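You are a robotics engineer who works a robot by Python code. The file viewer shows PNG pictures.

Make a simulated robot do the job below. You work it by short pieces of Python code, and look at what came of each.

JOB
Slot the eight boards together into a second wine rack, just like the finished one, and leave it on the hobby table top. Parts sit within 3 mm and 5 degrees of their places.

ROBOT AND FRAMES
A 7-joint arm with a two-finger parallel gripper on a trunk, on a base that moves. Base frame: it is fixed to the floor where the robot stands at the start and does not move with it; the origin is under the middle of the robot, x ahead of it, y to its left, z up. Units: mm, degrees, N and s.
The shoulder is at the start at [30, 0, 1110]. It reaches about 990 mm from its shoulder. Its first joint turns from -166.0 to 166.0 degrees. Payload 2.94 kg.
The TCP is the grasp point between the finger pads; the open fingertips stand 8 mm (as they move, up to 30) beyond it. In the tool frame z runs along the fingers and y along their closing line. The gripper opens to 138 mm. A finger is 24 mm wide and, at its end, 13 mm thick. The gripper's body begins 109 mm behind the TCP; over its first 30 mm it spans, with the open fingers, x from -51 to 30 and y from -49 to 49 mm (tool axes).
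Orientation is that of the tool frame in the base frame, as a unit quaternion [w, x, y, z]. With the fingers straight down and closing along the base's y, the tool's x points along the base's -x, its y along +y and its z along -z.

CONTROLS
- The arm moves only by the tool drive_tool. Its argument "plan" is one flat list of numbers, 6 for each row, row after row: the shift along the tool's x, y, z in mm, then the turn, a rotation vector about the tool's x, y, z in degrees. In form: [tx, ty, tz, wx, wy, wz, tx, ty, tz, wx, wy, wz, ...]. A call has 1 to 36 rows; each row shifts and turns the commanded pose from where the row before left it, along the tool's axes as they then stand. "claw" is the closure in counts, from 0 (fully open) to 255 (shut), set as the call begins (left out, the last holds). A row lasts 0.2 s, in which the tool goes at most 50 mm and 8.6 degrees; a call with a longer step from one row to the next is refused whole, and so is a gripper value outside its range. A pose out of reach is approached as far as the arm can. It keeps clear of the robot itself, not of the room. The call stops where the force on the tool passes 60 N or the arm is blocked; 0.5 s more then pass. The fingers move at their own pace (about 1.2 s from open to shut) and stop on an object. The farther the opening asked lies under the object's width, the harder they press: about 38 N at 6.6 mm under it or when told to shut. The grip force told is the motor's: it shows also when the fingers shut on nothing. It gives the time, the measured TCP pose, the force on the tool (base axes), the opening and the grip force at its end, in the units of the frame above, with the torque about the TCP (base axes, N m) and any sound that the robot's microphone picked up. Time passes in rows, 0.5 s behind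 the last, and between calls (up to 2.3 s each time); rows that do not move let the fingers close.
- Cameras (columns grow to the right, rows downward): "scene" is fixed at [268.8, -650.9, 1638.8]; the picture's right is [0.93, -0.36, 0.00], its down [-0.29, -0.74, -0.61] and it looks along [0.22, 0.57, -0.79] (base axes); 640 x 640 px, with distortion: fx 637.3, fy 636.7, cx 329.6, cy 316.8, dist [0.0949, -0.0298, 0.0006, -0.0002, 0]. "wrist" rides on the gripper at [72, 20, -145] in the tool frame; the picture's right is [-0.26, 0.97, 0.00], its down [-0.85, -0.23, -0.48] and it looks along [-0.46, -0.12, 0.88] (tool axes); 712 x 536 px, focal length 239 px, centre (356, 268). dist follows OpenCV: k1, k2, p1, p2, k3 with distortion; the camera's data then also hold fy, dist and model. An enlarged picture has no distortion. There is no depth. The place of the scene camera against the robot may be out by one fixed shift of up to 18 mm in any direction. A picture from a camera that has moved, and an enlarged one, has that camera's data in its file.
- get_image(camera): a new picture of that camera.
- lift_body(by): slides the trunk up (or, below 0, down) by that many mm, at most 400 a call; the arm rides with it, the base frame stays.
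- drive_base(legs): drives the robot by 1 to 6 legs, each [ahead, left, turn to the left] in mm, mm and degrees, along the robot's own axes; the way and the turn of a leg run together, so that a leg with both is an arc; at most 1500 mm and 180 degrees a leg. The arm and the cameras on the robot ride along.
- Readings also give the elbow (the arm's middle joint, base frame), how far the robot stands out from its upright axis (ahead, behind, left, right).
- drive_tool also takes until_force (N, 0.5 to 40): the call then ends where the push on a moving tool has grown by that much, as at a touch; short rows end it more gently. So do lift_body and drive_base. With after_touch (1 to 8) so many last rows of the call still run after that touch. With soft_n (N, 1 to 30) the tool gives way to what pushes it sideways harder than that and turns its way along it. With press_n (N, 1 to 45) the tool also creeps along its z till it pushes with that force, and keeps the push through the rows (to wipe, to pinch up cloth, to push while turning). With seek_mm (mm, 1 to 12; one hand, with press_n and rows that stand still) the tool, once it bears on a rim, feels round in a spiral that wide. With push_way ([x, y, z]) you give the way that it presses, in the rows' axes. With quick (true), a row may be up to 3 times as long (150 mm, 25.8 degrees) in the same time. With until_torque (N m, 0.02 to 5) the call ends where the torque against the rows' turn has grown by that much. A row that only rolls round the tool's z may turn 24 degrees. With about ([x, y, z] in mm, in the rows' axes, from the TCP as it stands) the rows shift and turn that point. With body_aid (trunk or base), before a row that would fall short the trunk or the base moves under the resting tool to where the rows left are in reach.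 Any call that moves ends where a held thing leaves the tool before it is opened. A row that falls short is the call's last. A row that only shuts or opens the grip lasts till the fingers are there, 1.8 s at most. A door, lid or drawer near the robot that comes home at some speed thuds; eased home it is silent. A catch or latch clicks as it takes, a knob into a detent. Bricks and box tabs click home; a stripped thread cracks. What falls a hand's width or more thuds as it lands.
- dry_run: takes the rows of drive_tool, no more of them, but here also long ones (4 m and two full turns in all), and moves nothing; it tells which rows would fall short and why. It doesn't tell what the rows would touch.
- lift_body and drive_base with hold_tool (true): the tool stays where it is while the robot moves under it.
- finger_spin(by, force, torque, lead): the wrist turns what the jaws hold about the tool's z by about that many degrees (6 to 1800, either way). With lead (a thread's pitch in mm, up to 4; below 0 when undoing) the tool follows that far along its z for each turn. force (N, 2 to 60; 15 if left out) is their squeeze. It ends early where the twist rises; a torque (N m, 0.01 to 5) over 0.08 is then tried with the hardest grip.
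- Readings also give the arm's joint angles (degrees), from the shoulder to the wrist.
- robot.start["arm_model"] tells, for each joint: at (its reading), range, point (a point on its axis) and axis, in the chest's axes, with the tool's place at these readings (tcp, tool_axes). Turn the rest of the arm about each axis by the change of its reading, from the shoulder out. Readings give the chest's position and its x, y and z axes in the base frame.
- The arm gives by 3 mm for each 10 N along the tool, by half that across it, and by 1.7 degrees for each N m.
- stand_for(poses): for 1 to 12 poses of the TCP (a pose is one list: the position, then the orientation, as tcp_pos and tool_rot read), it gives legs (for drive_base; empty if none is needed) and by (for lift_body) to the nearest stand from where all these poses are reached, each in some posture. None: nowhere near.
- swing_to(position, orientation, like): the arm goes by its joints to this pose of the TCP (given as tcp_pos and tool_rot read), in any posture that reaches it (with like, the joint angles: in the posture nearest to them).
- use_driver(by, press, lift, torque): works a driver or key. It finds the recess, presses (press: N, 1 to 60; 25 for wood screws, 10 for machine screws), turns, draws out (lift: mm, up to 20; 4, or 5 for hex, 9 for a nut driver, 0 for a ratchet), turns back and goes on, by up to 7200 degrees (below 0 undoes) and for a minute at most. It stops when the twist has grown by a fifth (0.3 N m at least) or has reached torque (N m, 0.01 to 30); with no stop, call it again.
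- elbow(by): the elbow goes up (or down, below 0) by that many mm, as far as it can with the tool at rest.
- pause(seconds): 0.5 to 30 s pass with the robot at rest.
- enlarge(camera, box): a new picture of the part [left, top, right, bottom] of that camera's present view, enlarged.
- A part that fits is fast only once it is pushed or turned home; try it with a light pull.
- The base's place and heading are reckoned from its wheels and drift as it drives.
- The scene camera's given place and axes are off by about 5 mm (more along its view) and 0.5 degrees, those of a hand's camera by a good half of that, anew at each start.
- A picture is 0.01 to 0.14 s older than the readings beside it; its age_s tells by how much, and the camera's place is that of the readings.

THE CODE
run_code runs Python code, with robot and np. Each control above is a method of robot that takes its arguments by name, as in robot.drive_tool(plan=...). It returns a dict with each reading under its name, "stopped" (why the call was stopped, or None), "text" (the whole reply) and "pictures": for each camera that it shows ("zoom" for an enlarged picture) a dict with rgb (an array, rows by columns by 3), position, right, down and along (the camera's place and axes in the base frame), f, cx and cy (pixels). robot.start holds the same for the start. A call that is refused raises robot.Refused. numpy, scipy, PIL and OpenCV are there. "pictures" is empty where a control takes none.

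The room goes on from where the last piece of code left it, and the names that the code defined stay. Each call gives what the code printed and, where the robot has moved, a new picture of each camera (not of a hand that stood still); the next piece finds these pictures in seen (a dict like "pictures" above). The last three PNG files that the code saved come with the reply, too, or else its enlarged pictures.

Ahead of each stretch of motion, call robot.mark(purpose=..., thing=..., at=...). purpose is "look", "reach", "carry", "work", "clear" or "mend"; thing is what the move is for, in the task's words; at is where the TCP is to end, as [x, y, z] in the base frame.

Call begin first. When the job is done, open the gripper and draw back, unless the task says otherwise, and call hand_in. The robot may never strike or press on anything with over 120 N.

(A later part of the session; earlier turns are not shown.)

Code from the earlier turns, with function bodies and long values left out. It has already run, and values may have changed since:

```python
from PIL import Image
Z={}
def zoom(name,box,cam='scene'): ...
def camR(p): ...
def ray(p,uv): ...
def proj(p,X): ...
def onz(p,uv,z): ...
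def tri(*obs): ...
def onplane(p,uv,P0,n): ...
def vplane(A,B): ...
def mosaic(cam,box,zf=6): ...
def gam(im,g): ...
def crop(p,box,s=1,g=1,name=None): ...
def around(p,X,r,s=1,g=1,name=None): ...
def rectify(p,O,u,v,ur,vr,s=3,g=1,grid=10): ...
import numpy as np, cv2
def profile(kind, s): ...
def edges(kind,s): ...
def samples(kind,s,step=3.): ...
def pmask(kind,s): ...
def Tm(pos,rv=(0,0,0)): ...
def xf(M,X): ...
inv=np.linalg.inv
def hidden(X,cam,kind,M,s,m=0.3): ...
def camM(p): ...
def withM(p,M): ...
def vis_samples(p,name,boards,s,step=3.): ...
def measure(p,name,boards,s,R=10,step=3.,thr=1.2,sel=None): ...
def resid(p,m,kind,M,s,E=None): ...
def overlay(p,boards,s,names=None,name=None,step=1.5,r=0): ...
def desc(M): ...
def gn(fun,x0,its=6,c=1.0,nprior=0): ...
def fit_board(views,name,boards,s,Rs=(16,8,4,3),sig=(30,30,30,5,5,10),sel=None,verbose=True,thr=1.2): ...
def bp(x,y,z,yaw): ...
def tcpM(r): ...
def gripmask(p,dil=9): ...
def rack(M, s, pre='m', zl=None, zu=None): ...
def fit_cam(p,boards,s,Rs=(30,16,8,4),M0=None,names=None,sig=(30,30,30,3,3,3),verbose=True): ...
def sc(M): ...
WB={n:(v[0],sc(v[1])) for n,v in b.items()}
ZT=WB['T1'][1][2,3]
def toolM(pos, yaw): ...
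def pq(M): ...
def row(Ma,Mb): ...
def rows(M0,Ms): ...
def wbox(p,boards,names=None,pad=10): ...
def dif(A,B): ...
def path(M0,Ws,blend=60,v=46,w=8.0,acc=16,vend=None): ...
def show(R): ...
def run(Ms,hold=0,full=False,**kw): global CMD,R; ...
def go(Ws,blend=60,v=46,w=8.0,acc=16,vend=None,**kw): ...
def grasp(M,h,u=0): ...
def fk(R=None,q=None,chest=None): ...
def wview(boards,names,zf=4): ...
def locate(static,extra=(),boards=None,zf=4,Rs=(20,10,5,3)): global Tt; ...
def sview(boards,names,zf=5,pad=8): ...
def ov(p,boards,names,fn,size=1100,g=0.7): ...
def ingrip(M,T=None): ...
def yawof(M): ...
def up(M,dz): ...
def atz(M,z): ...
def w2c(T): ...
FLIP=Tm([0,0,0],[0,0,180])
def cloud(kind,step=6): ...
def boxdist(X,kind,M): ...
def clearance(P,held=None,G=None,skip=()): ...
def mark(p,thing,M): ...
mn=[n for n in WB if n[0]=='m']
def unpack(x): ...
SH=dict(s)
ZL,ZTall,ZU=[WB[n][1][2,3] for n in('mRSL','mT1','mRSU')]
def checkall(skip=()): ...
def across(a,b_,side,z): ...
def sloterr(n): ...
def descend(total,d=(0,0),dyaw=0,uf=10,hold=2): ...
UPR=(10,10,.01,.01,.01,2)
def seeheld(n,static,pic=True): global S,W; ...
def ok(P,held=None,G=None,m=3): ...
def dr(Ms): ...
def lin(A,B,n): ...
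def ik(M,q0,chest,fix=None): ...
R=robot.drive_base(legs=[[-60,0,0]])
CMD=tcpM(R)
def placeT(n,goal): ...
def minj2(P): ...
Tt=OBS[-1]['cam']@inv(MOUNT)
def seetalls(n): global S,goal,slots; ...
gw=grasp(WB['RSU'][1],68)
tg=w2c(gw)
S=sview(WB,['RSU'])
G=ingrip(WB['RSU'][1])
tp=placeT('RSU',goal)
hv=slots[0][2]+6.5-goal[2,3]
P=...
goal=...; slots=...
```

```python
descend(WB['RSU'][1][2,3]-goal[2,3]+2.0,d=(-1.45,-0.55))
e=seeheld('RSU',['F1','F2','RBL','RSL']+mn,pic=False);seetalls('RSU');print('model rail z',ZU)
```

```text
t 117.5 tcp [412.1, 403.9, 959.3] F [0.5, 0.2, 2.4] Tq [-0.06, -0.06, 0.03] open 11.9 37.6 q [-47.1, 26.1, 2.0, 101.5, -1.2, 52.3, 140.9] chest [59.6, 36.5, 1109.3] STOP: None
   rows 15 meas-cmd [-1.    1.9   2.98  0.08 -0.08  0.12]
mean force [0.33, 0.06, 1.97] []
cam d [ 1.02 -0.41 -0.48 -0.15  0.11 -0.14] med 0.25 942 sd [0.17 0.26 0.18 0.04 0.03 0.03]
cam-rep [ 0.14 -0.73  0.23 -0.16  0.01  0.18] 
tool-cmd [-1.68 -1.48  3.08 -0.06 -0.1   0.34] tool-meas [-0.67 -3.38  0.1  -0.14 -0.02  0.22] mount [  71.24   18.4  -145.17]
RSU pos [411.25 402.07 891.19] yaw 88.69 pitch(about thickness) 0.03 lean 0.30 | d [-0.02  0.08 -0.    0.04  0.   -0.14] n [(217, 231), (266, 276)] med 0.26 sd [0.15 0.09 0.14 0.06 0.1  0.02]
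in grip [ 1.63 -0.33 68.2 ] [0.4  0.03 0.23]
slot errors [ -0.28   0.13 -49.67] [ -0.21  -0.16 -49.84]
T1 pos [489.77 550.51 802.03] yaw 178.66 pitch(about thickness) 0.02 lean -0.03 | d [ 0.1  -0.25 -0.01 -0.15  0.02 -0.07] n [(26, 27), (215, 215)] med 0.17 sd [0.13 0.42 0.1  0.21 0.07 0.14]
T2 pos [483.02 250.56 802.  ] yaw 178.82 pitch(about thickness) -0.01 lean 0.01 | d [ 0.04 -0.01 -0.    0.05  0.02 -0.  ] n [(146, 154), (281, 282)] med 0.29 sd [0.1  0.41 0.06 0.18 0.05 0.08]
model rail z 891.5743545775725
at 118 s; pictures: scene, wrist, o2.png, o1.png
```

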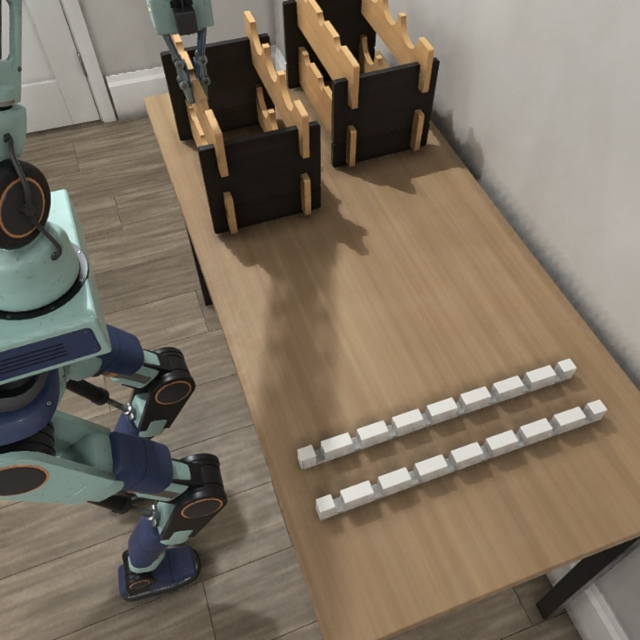

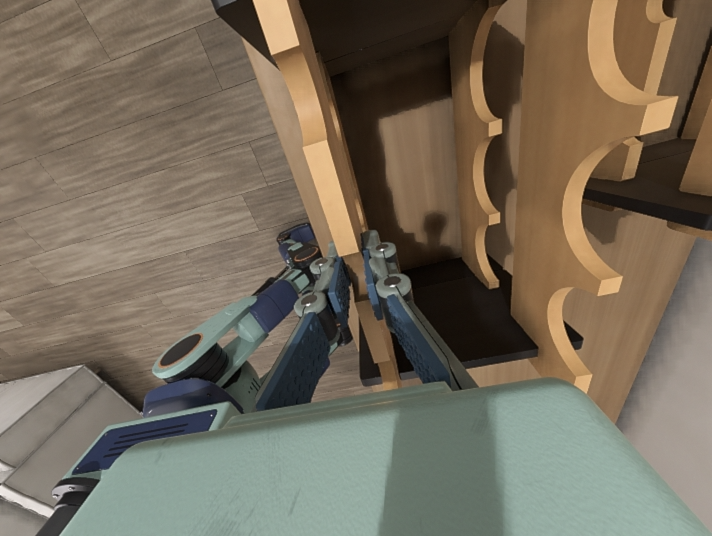

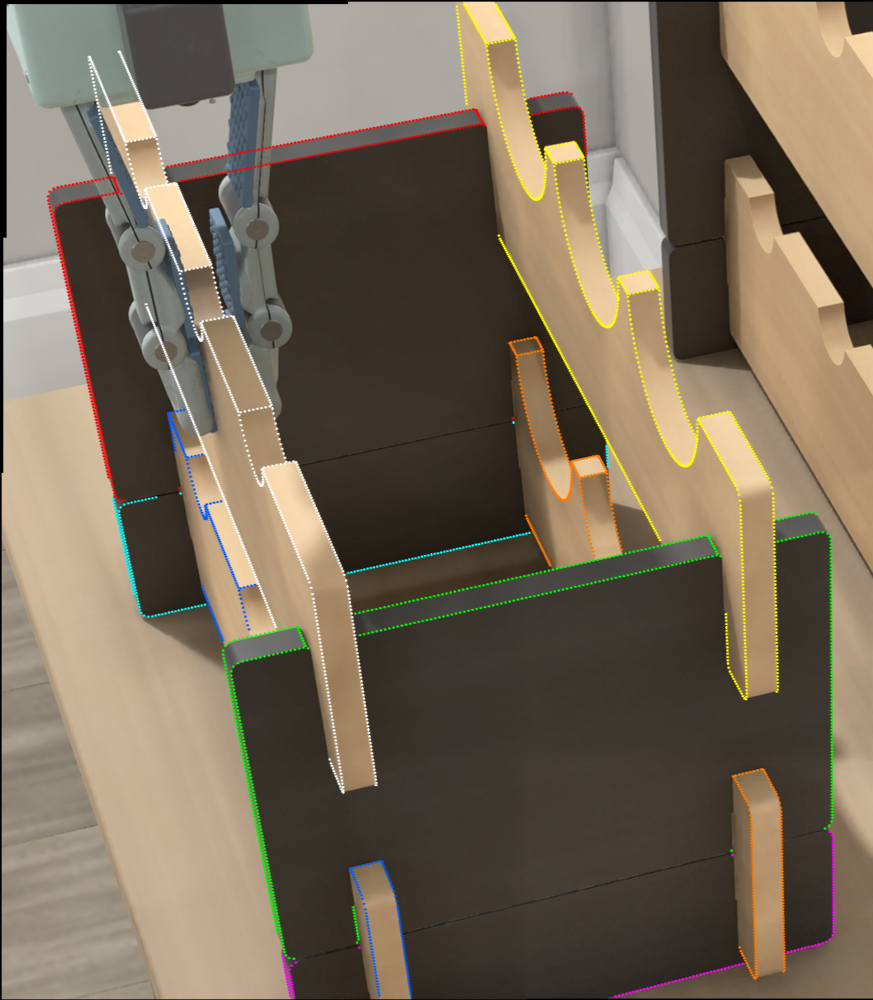

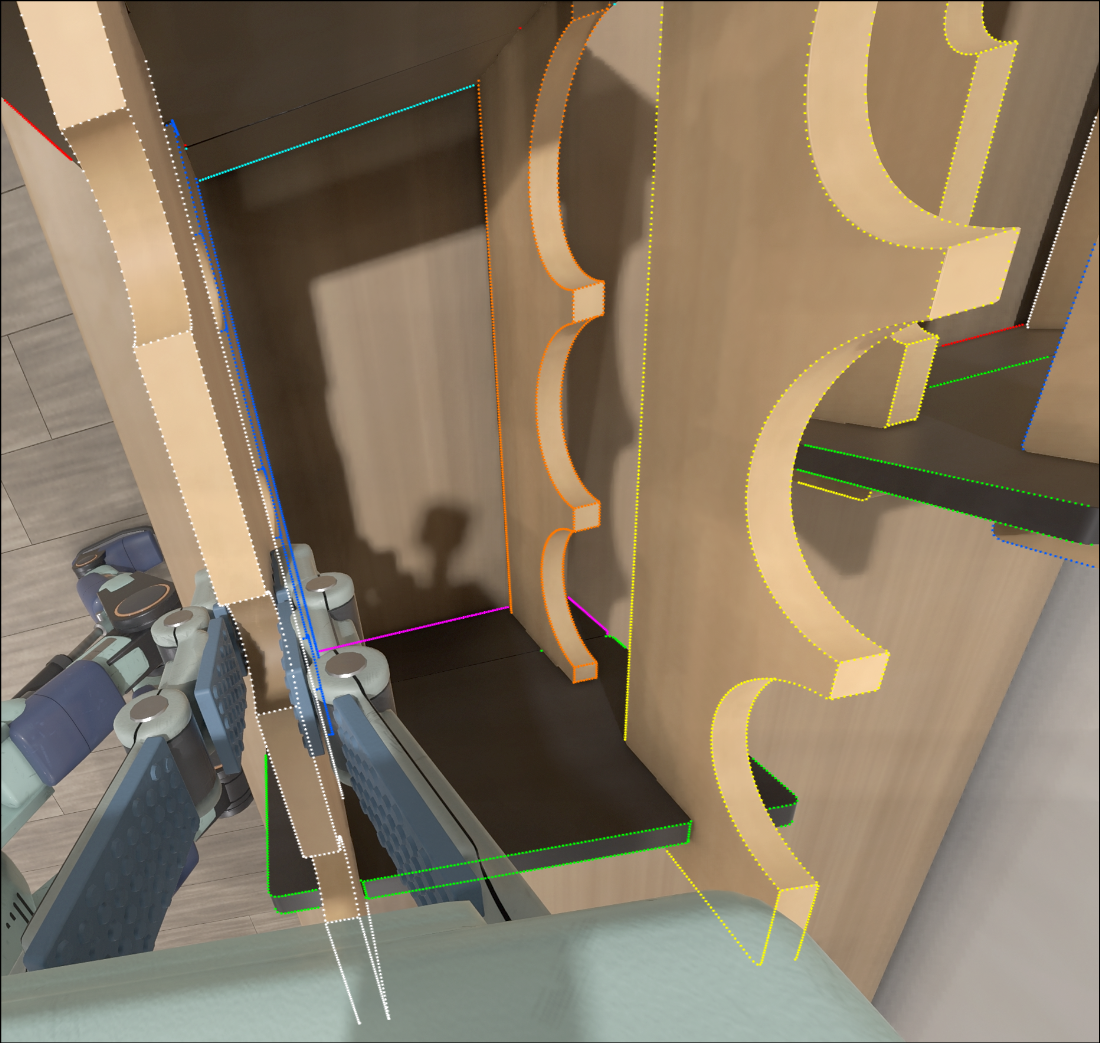

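```python
end=atz(CMD,1130);mark('clear','second wine rack',end)
run([],hold=1,claw=190)
P=path(CMD,[end])
if ok(P) and minj2(P)>5:run(P,claw=0)
new=['F1','F2','RSL','RBL','T1','T2','RSU','RBU']
W=locate(new+mn,Rs=(16,8,3));S=sview(WB,new+mn,6)
for n in new:WB[n]=(WB[n][0],fit_board([W,S],n,WB,SH,Rs=(8,4,3),sig=(5,5,5,2,2,2)))
for n in('mT1','mF1','mRSU','mRBU'):fit_board([S],n,WB,SH,Rs=(8,3),sig=UPR)
pairs=dict(F1='mF2',F2='mF1',T1='mT2',T2='mT1',RSL='mRSL',RBL='mRBL',RSU='mRSU',RBU='mRBU')
def frame(a,b_):
    A,B=WB[a][1][:3,3],WB[b_][1][:3,3];d=B-A;c=(A+B)/2;return bp(c[0],c[1],ZT,np.degrees(np.arctan2(d[1],d[0]))-90)
Fn,Fm=frame('F2','F1'),frame('mF1','mF2')
for n,m in pairs.items():
    A=inv(Fn)@WB[n][1]@(FLIP if n[0] in 'FT' else np.eye(4));print(n,'vs finished rack (mm, deg)',dif(A,inv(Fm)@WB[m][1]))
h,w_=S['rgb'].shape[:2];crop(S,[0,0,w_,h],0.7,0.75,'final.png')
a=robot.get_image(camera='scene')['pictures']['scene']['rgb'];Image.fromarray(np.hstack([Z['s0']['rgb'][330:560,280:630],a[330:560,280:630]])).resize((1400,460)).save('stand.png')
```

```text
t 118.9 tcp [412.1, 403.8, 959.3] F [-0.2, -0.2, 0.5] Tq [0.0, -0.01, -0.01] open 35.3 0.1 q [-47.0, 26.1, 2.0, 101.5, -1.1, 52.3, 140.8] chest [59.6, 36.6, 1109.2] STOP: None
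   rows 1 meas-cmd [-1.    1.8   2.98  0.08 -0.08  0.12]
7 every row is in reach
clearance {'RSU': (10.3, 0)} of 7
joint min [-46.91  17.16   2.    85.13  -1.09  53.28 140.37] max [-46.89  25.76   2.   100.98  -0.61  77.72 140.77]
t 120.7 tcp [410.3, 401.5, 1131.8] F [-0.7, 0.3, -0.2] Tq [0.0, 0.04, 0.04] open 137.5 0.1 q [-47.2, 16.9, 1.8, 85.3, -0.7, 77.9, 140.4] chest [59.6, 36.5, 1109.2] STOP: None
   rows 7 meas-cmd [-2.8  -0.5   1.8  -0.16  0.    0.12]
cam d [ 1.35 -1.02 -0.03 -0.07  0.15 -0.13] med 0.33 2900 sd [0.13 0.18 0.11 0.03 0.02 0.01]
cam-rep [ 0.55 -0.51 -0.46 -0.09 -0.05  0.18] 
tool-cmd [-2.16 -2.97  1.74 -0.3  -0.02  0.35] tool-meas [ 0.65 -2.48 -0.06 -0.14 -0.02  0.23] mount [  71.94   19.27 -145.7 ]
F1 pos [489.69 550.12 741.69] yaw 178.93 pitch(about thickness) 0.08 lean 0.15 | d [-0.02  0.13  0.14  0.15  0.08 -0.03] n [(73, 73), (87, 87)] med 0.14 sd [0.2  0.18 0.27 0.57 0.22 0.18]
F2 pos [483.28 250.34 741.43] yaw 178.93 pitch(about thickness) 0.02 lean -0.13 | d [ 0.05 -0.09 -0.13 -0.13  0.02 -0.07] n [(74, 77), (130, 130)] med 0.15 sd [0.2  0.23 0.26 0.53 0.22 0.19]
RSL pos [411.79 402.8  750.56] yaw 88.78 pitch(about thickness) -0.01 lean -0.05 | d [ 0.98 -0.06 -0.73 -0.12 -0.01 -0.02] n [(205, 213), (156, 157)] med 0.14 sd [1.06 0.13 0.76 0.11 0.15 0.04]
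RBL pos [561.59 398.96 751.23] yaw 88.77 pitch(about thickness) -0.03 lean 0.06 | d [ 0.03  0.11 -0.05  0.11 -0.03  0.04] n [(441, 442), (229, 229)] med 0.14 sd [0.2  0.13 0.23 0.11 0.12 0.03]
T1 pos [489.81 550.55 802.04] yaw 178.67 pitch(about thickness) 0.03 lean -0.14 | d [-0.04 -0.04  0.02 -0.1   0.01  0.  ] n [(180, 181), (234, 235)] med 0.29 sd [0.15 0.42 0.12 0.18 0.09 0.07]
T2 pos [483.05 250.33 801.96] yaw 178.80 pitch(about thickness) 0.00 lean 0.12 | d [-0.03  0.23 -0.05  0.11  0.01 -0.02] n [(188, 195), (340, 340)] med 0.34 sd [0.13 0.23 0.11 0.1  0.08 0.1 ]
RSU pos [411.38 401.97 890.91] yaw 88.70 pitch(about thickness) 0.15 lean 0.02 | d [-0.09 -0.13 -0.28 -0.27  0.12  0.01] n [(426, 432), (410, 413)] med 0.24 sd [0.25 0.08 0.21 0.06 0.13 0.02]
RBU pos [561.3  398.78 891.1 ] yaw 88.72 pitch(about thickness) -0.03 lean 0.01 | d [ 0.3   0.08  0.06  0.08 -0.11  0.  ] n [(370, 384), (473, 474)] med 0.18 sd [0.15 0.09 0.14 0.07 0.08 0.03]
mT1 pos [770.22 349.19 802.29] yaw -1.13 pitch(about thickness) 0.00 lean -0.00 | d [-0.12 -0.02  0.   -0.    0.   -0.  ] n [(321, 321)] med 0.19 sd [0.11 0.13 0.01 0.01 0.01 0.09]
mF1 pos [770.26 349.2  741.56] yaw -1.13 pitch(about thickness) -0.00 lean 0.00 | d [-0.08 -0.   -0.    0.   -0.   -0.01] n [(124, 124)] med 0.07 sd [0.18 0.2  0.01 0.01 0.01 0.14]
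mRSU pos [698.35 500.49 891.57] yaw 88.88 pitch(about thickness) 0.00 lean 0.00 | d [-0.15 -0.08  0.    0.    0.    0.  ] n [(323, 324)] med 0.24 sd [0.28 0.09 0.01 0.01 0.01 0.04]
mRBU pos [848.33 497.59 891.57] yaw 88.83 pitch(about thickness) -0.00 lean -0.00 | d [-0.11 -0.02 -0.   -0.   -0.   -0.05] n [(352, 354)] med 0.22 sd [0.22 0.1  0.01 0.01 0.01 0.05]
F1 vs finished rack (mm, deg) [-0.   -0.08  0.14 -0.15 -0.08  0.16]
F2 vs finished rack (mm, deg) [-0.    0.08 -0.13  0.13 -0.02  0.16]
T1 vs finished rack (mm, deg) [ 0.11  0.36 -0.24  0.14 -0.03 -0.11]
T2 vs finished rack (mm, deg) [-0.23  0.06 -0.33 -0.12 -0.    0.03]
RSL vs finished rack (mm, deg) [ 0.31  0.97 -0.9   0.01 -0.05  0.01]
RBL vs finished rack (mm, deg) [ 0.08  0.33 -0.24  0.03  0.06 -0.  ]
RSU vs finished rack (mm, deg) [-0.09  0.14 -0.66 -0.15  0.02 -0.07]
RBU vs finished rack (mm, deg) [-0.2   0.15 -0.48  0.03  0.01 -0.06]
at 121 s; pictures: scene, wrist, final.png, stand.png
```

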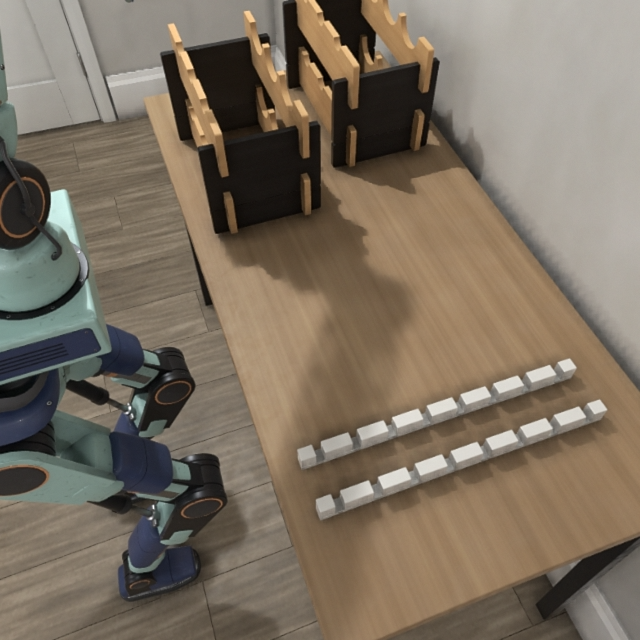

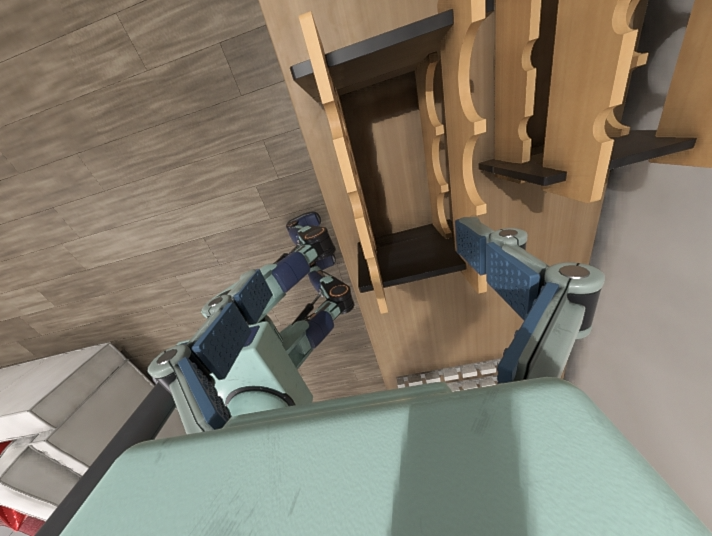

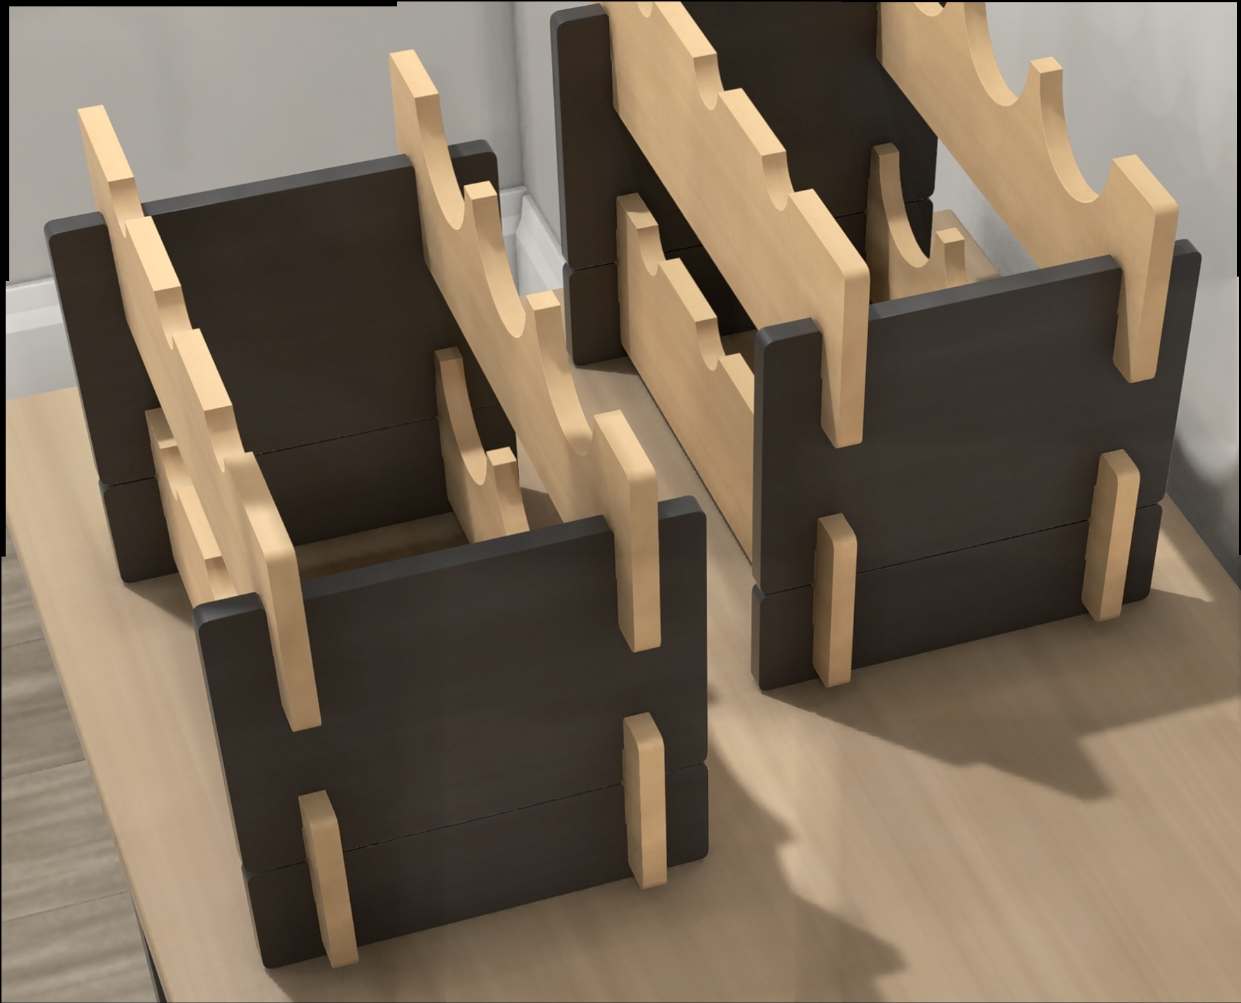

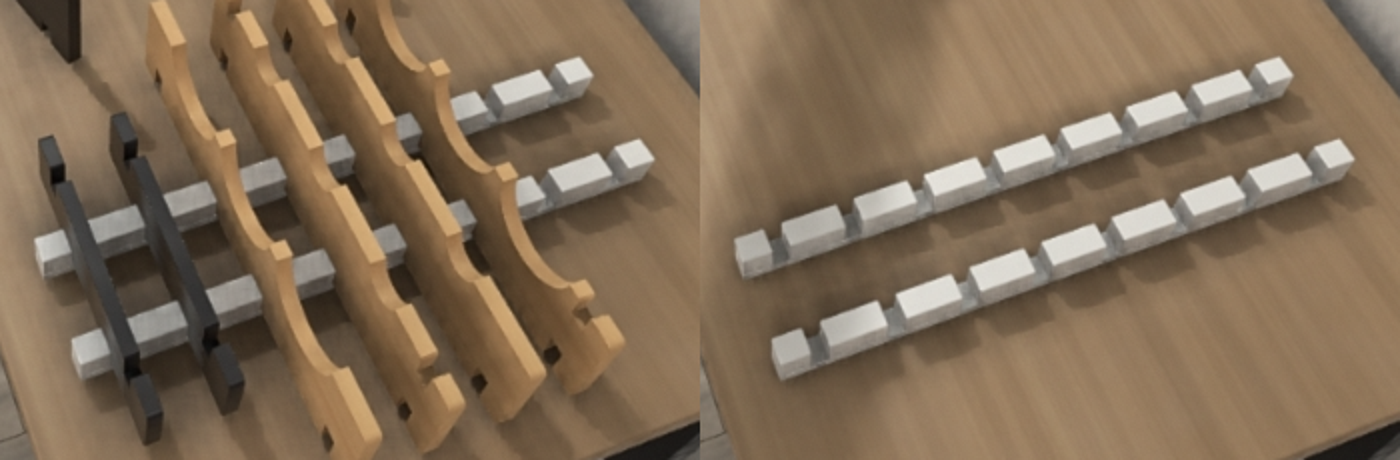

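Request:
hand_in()

```text
Handed in.
```

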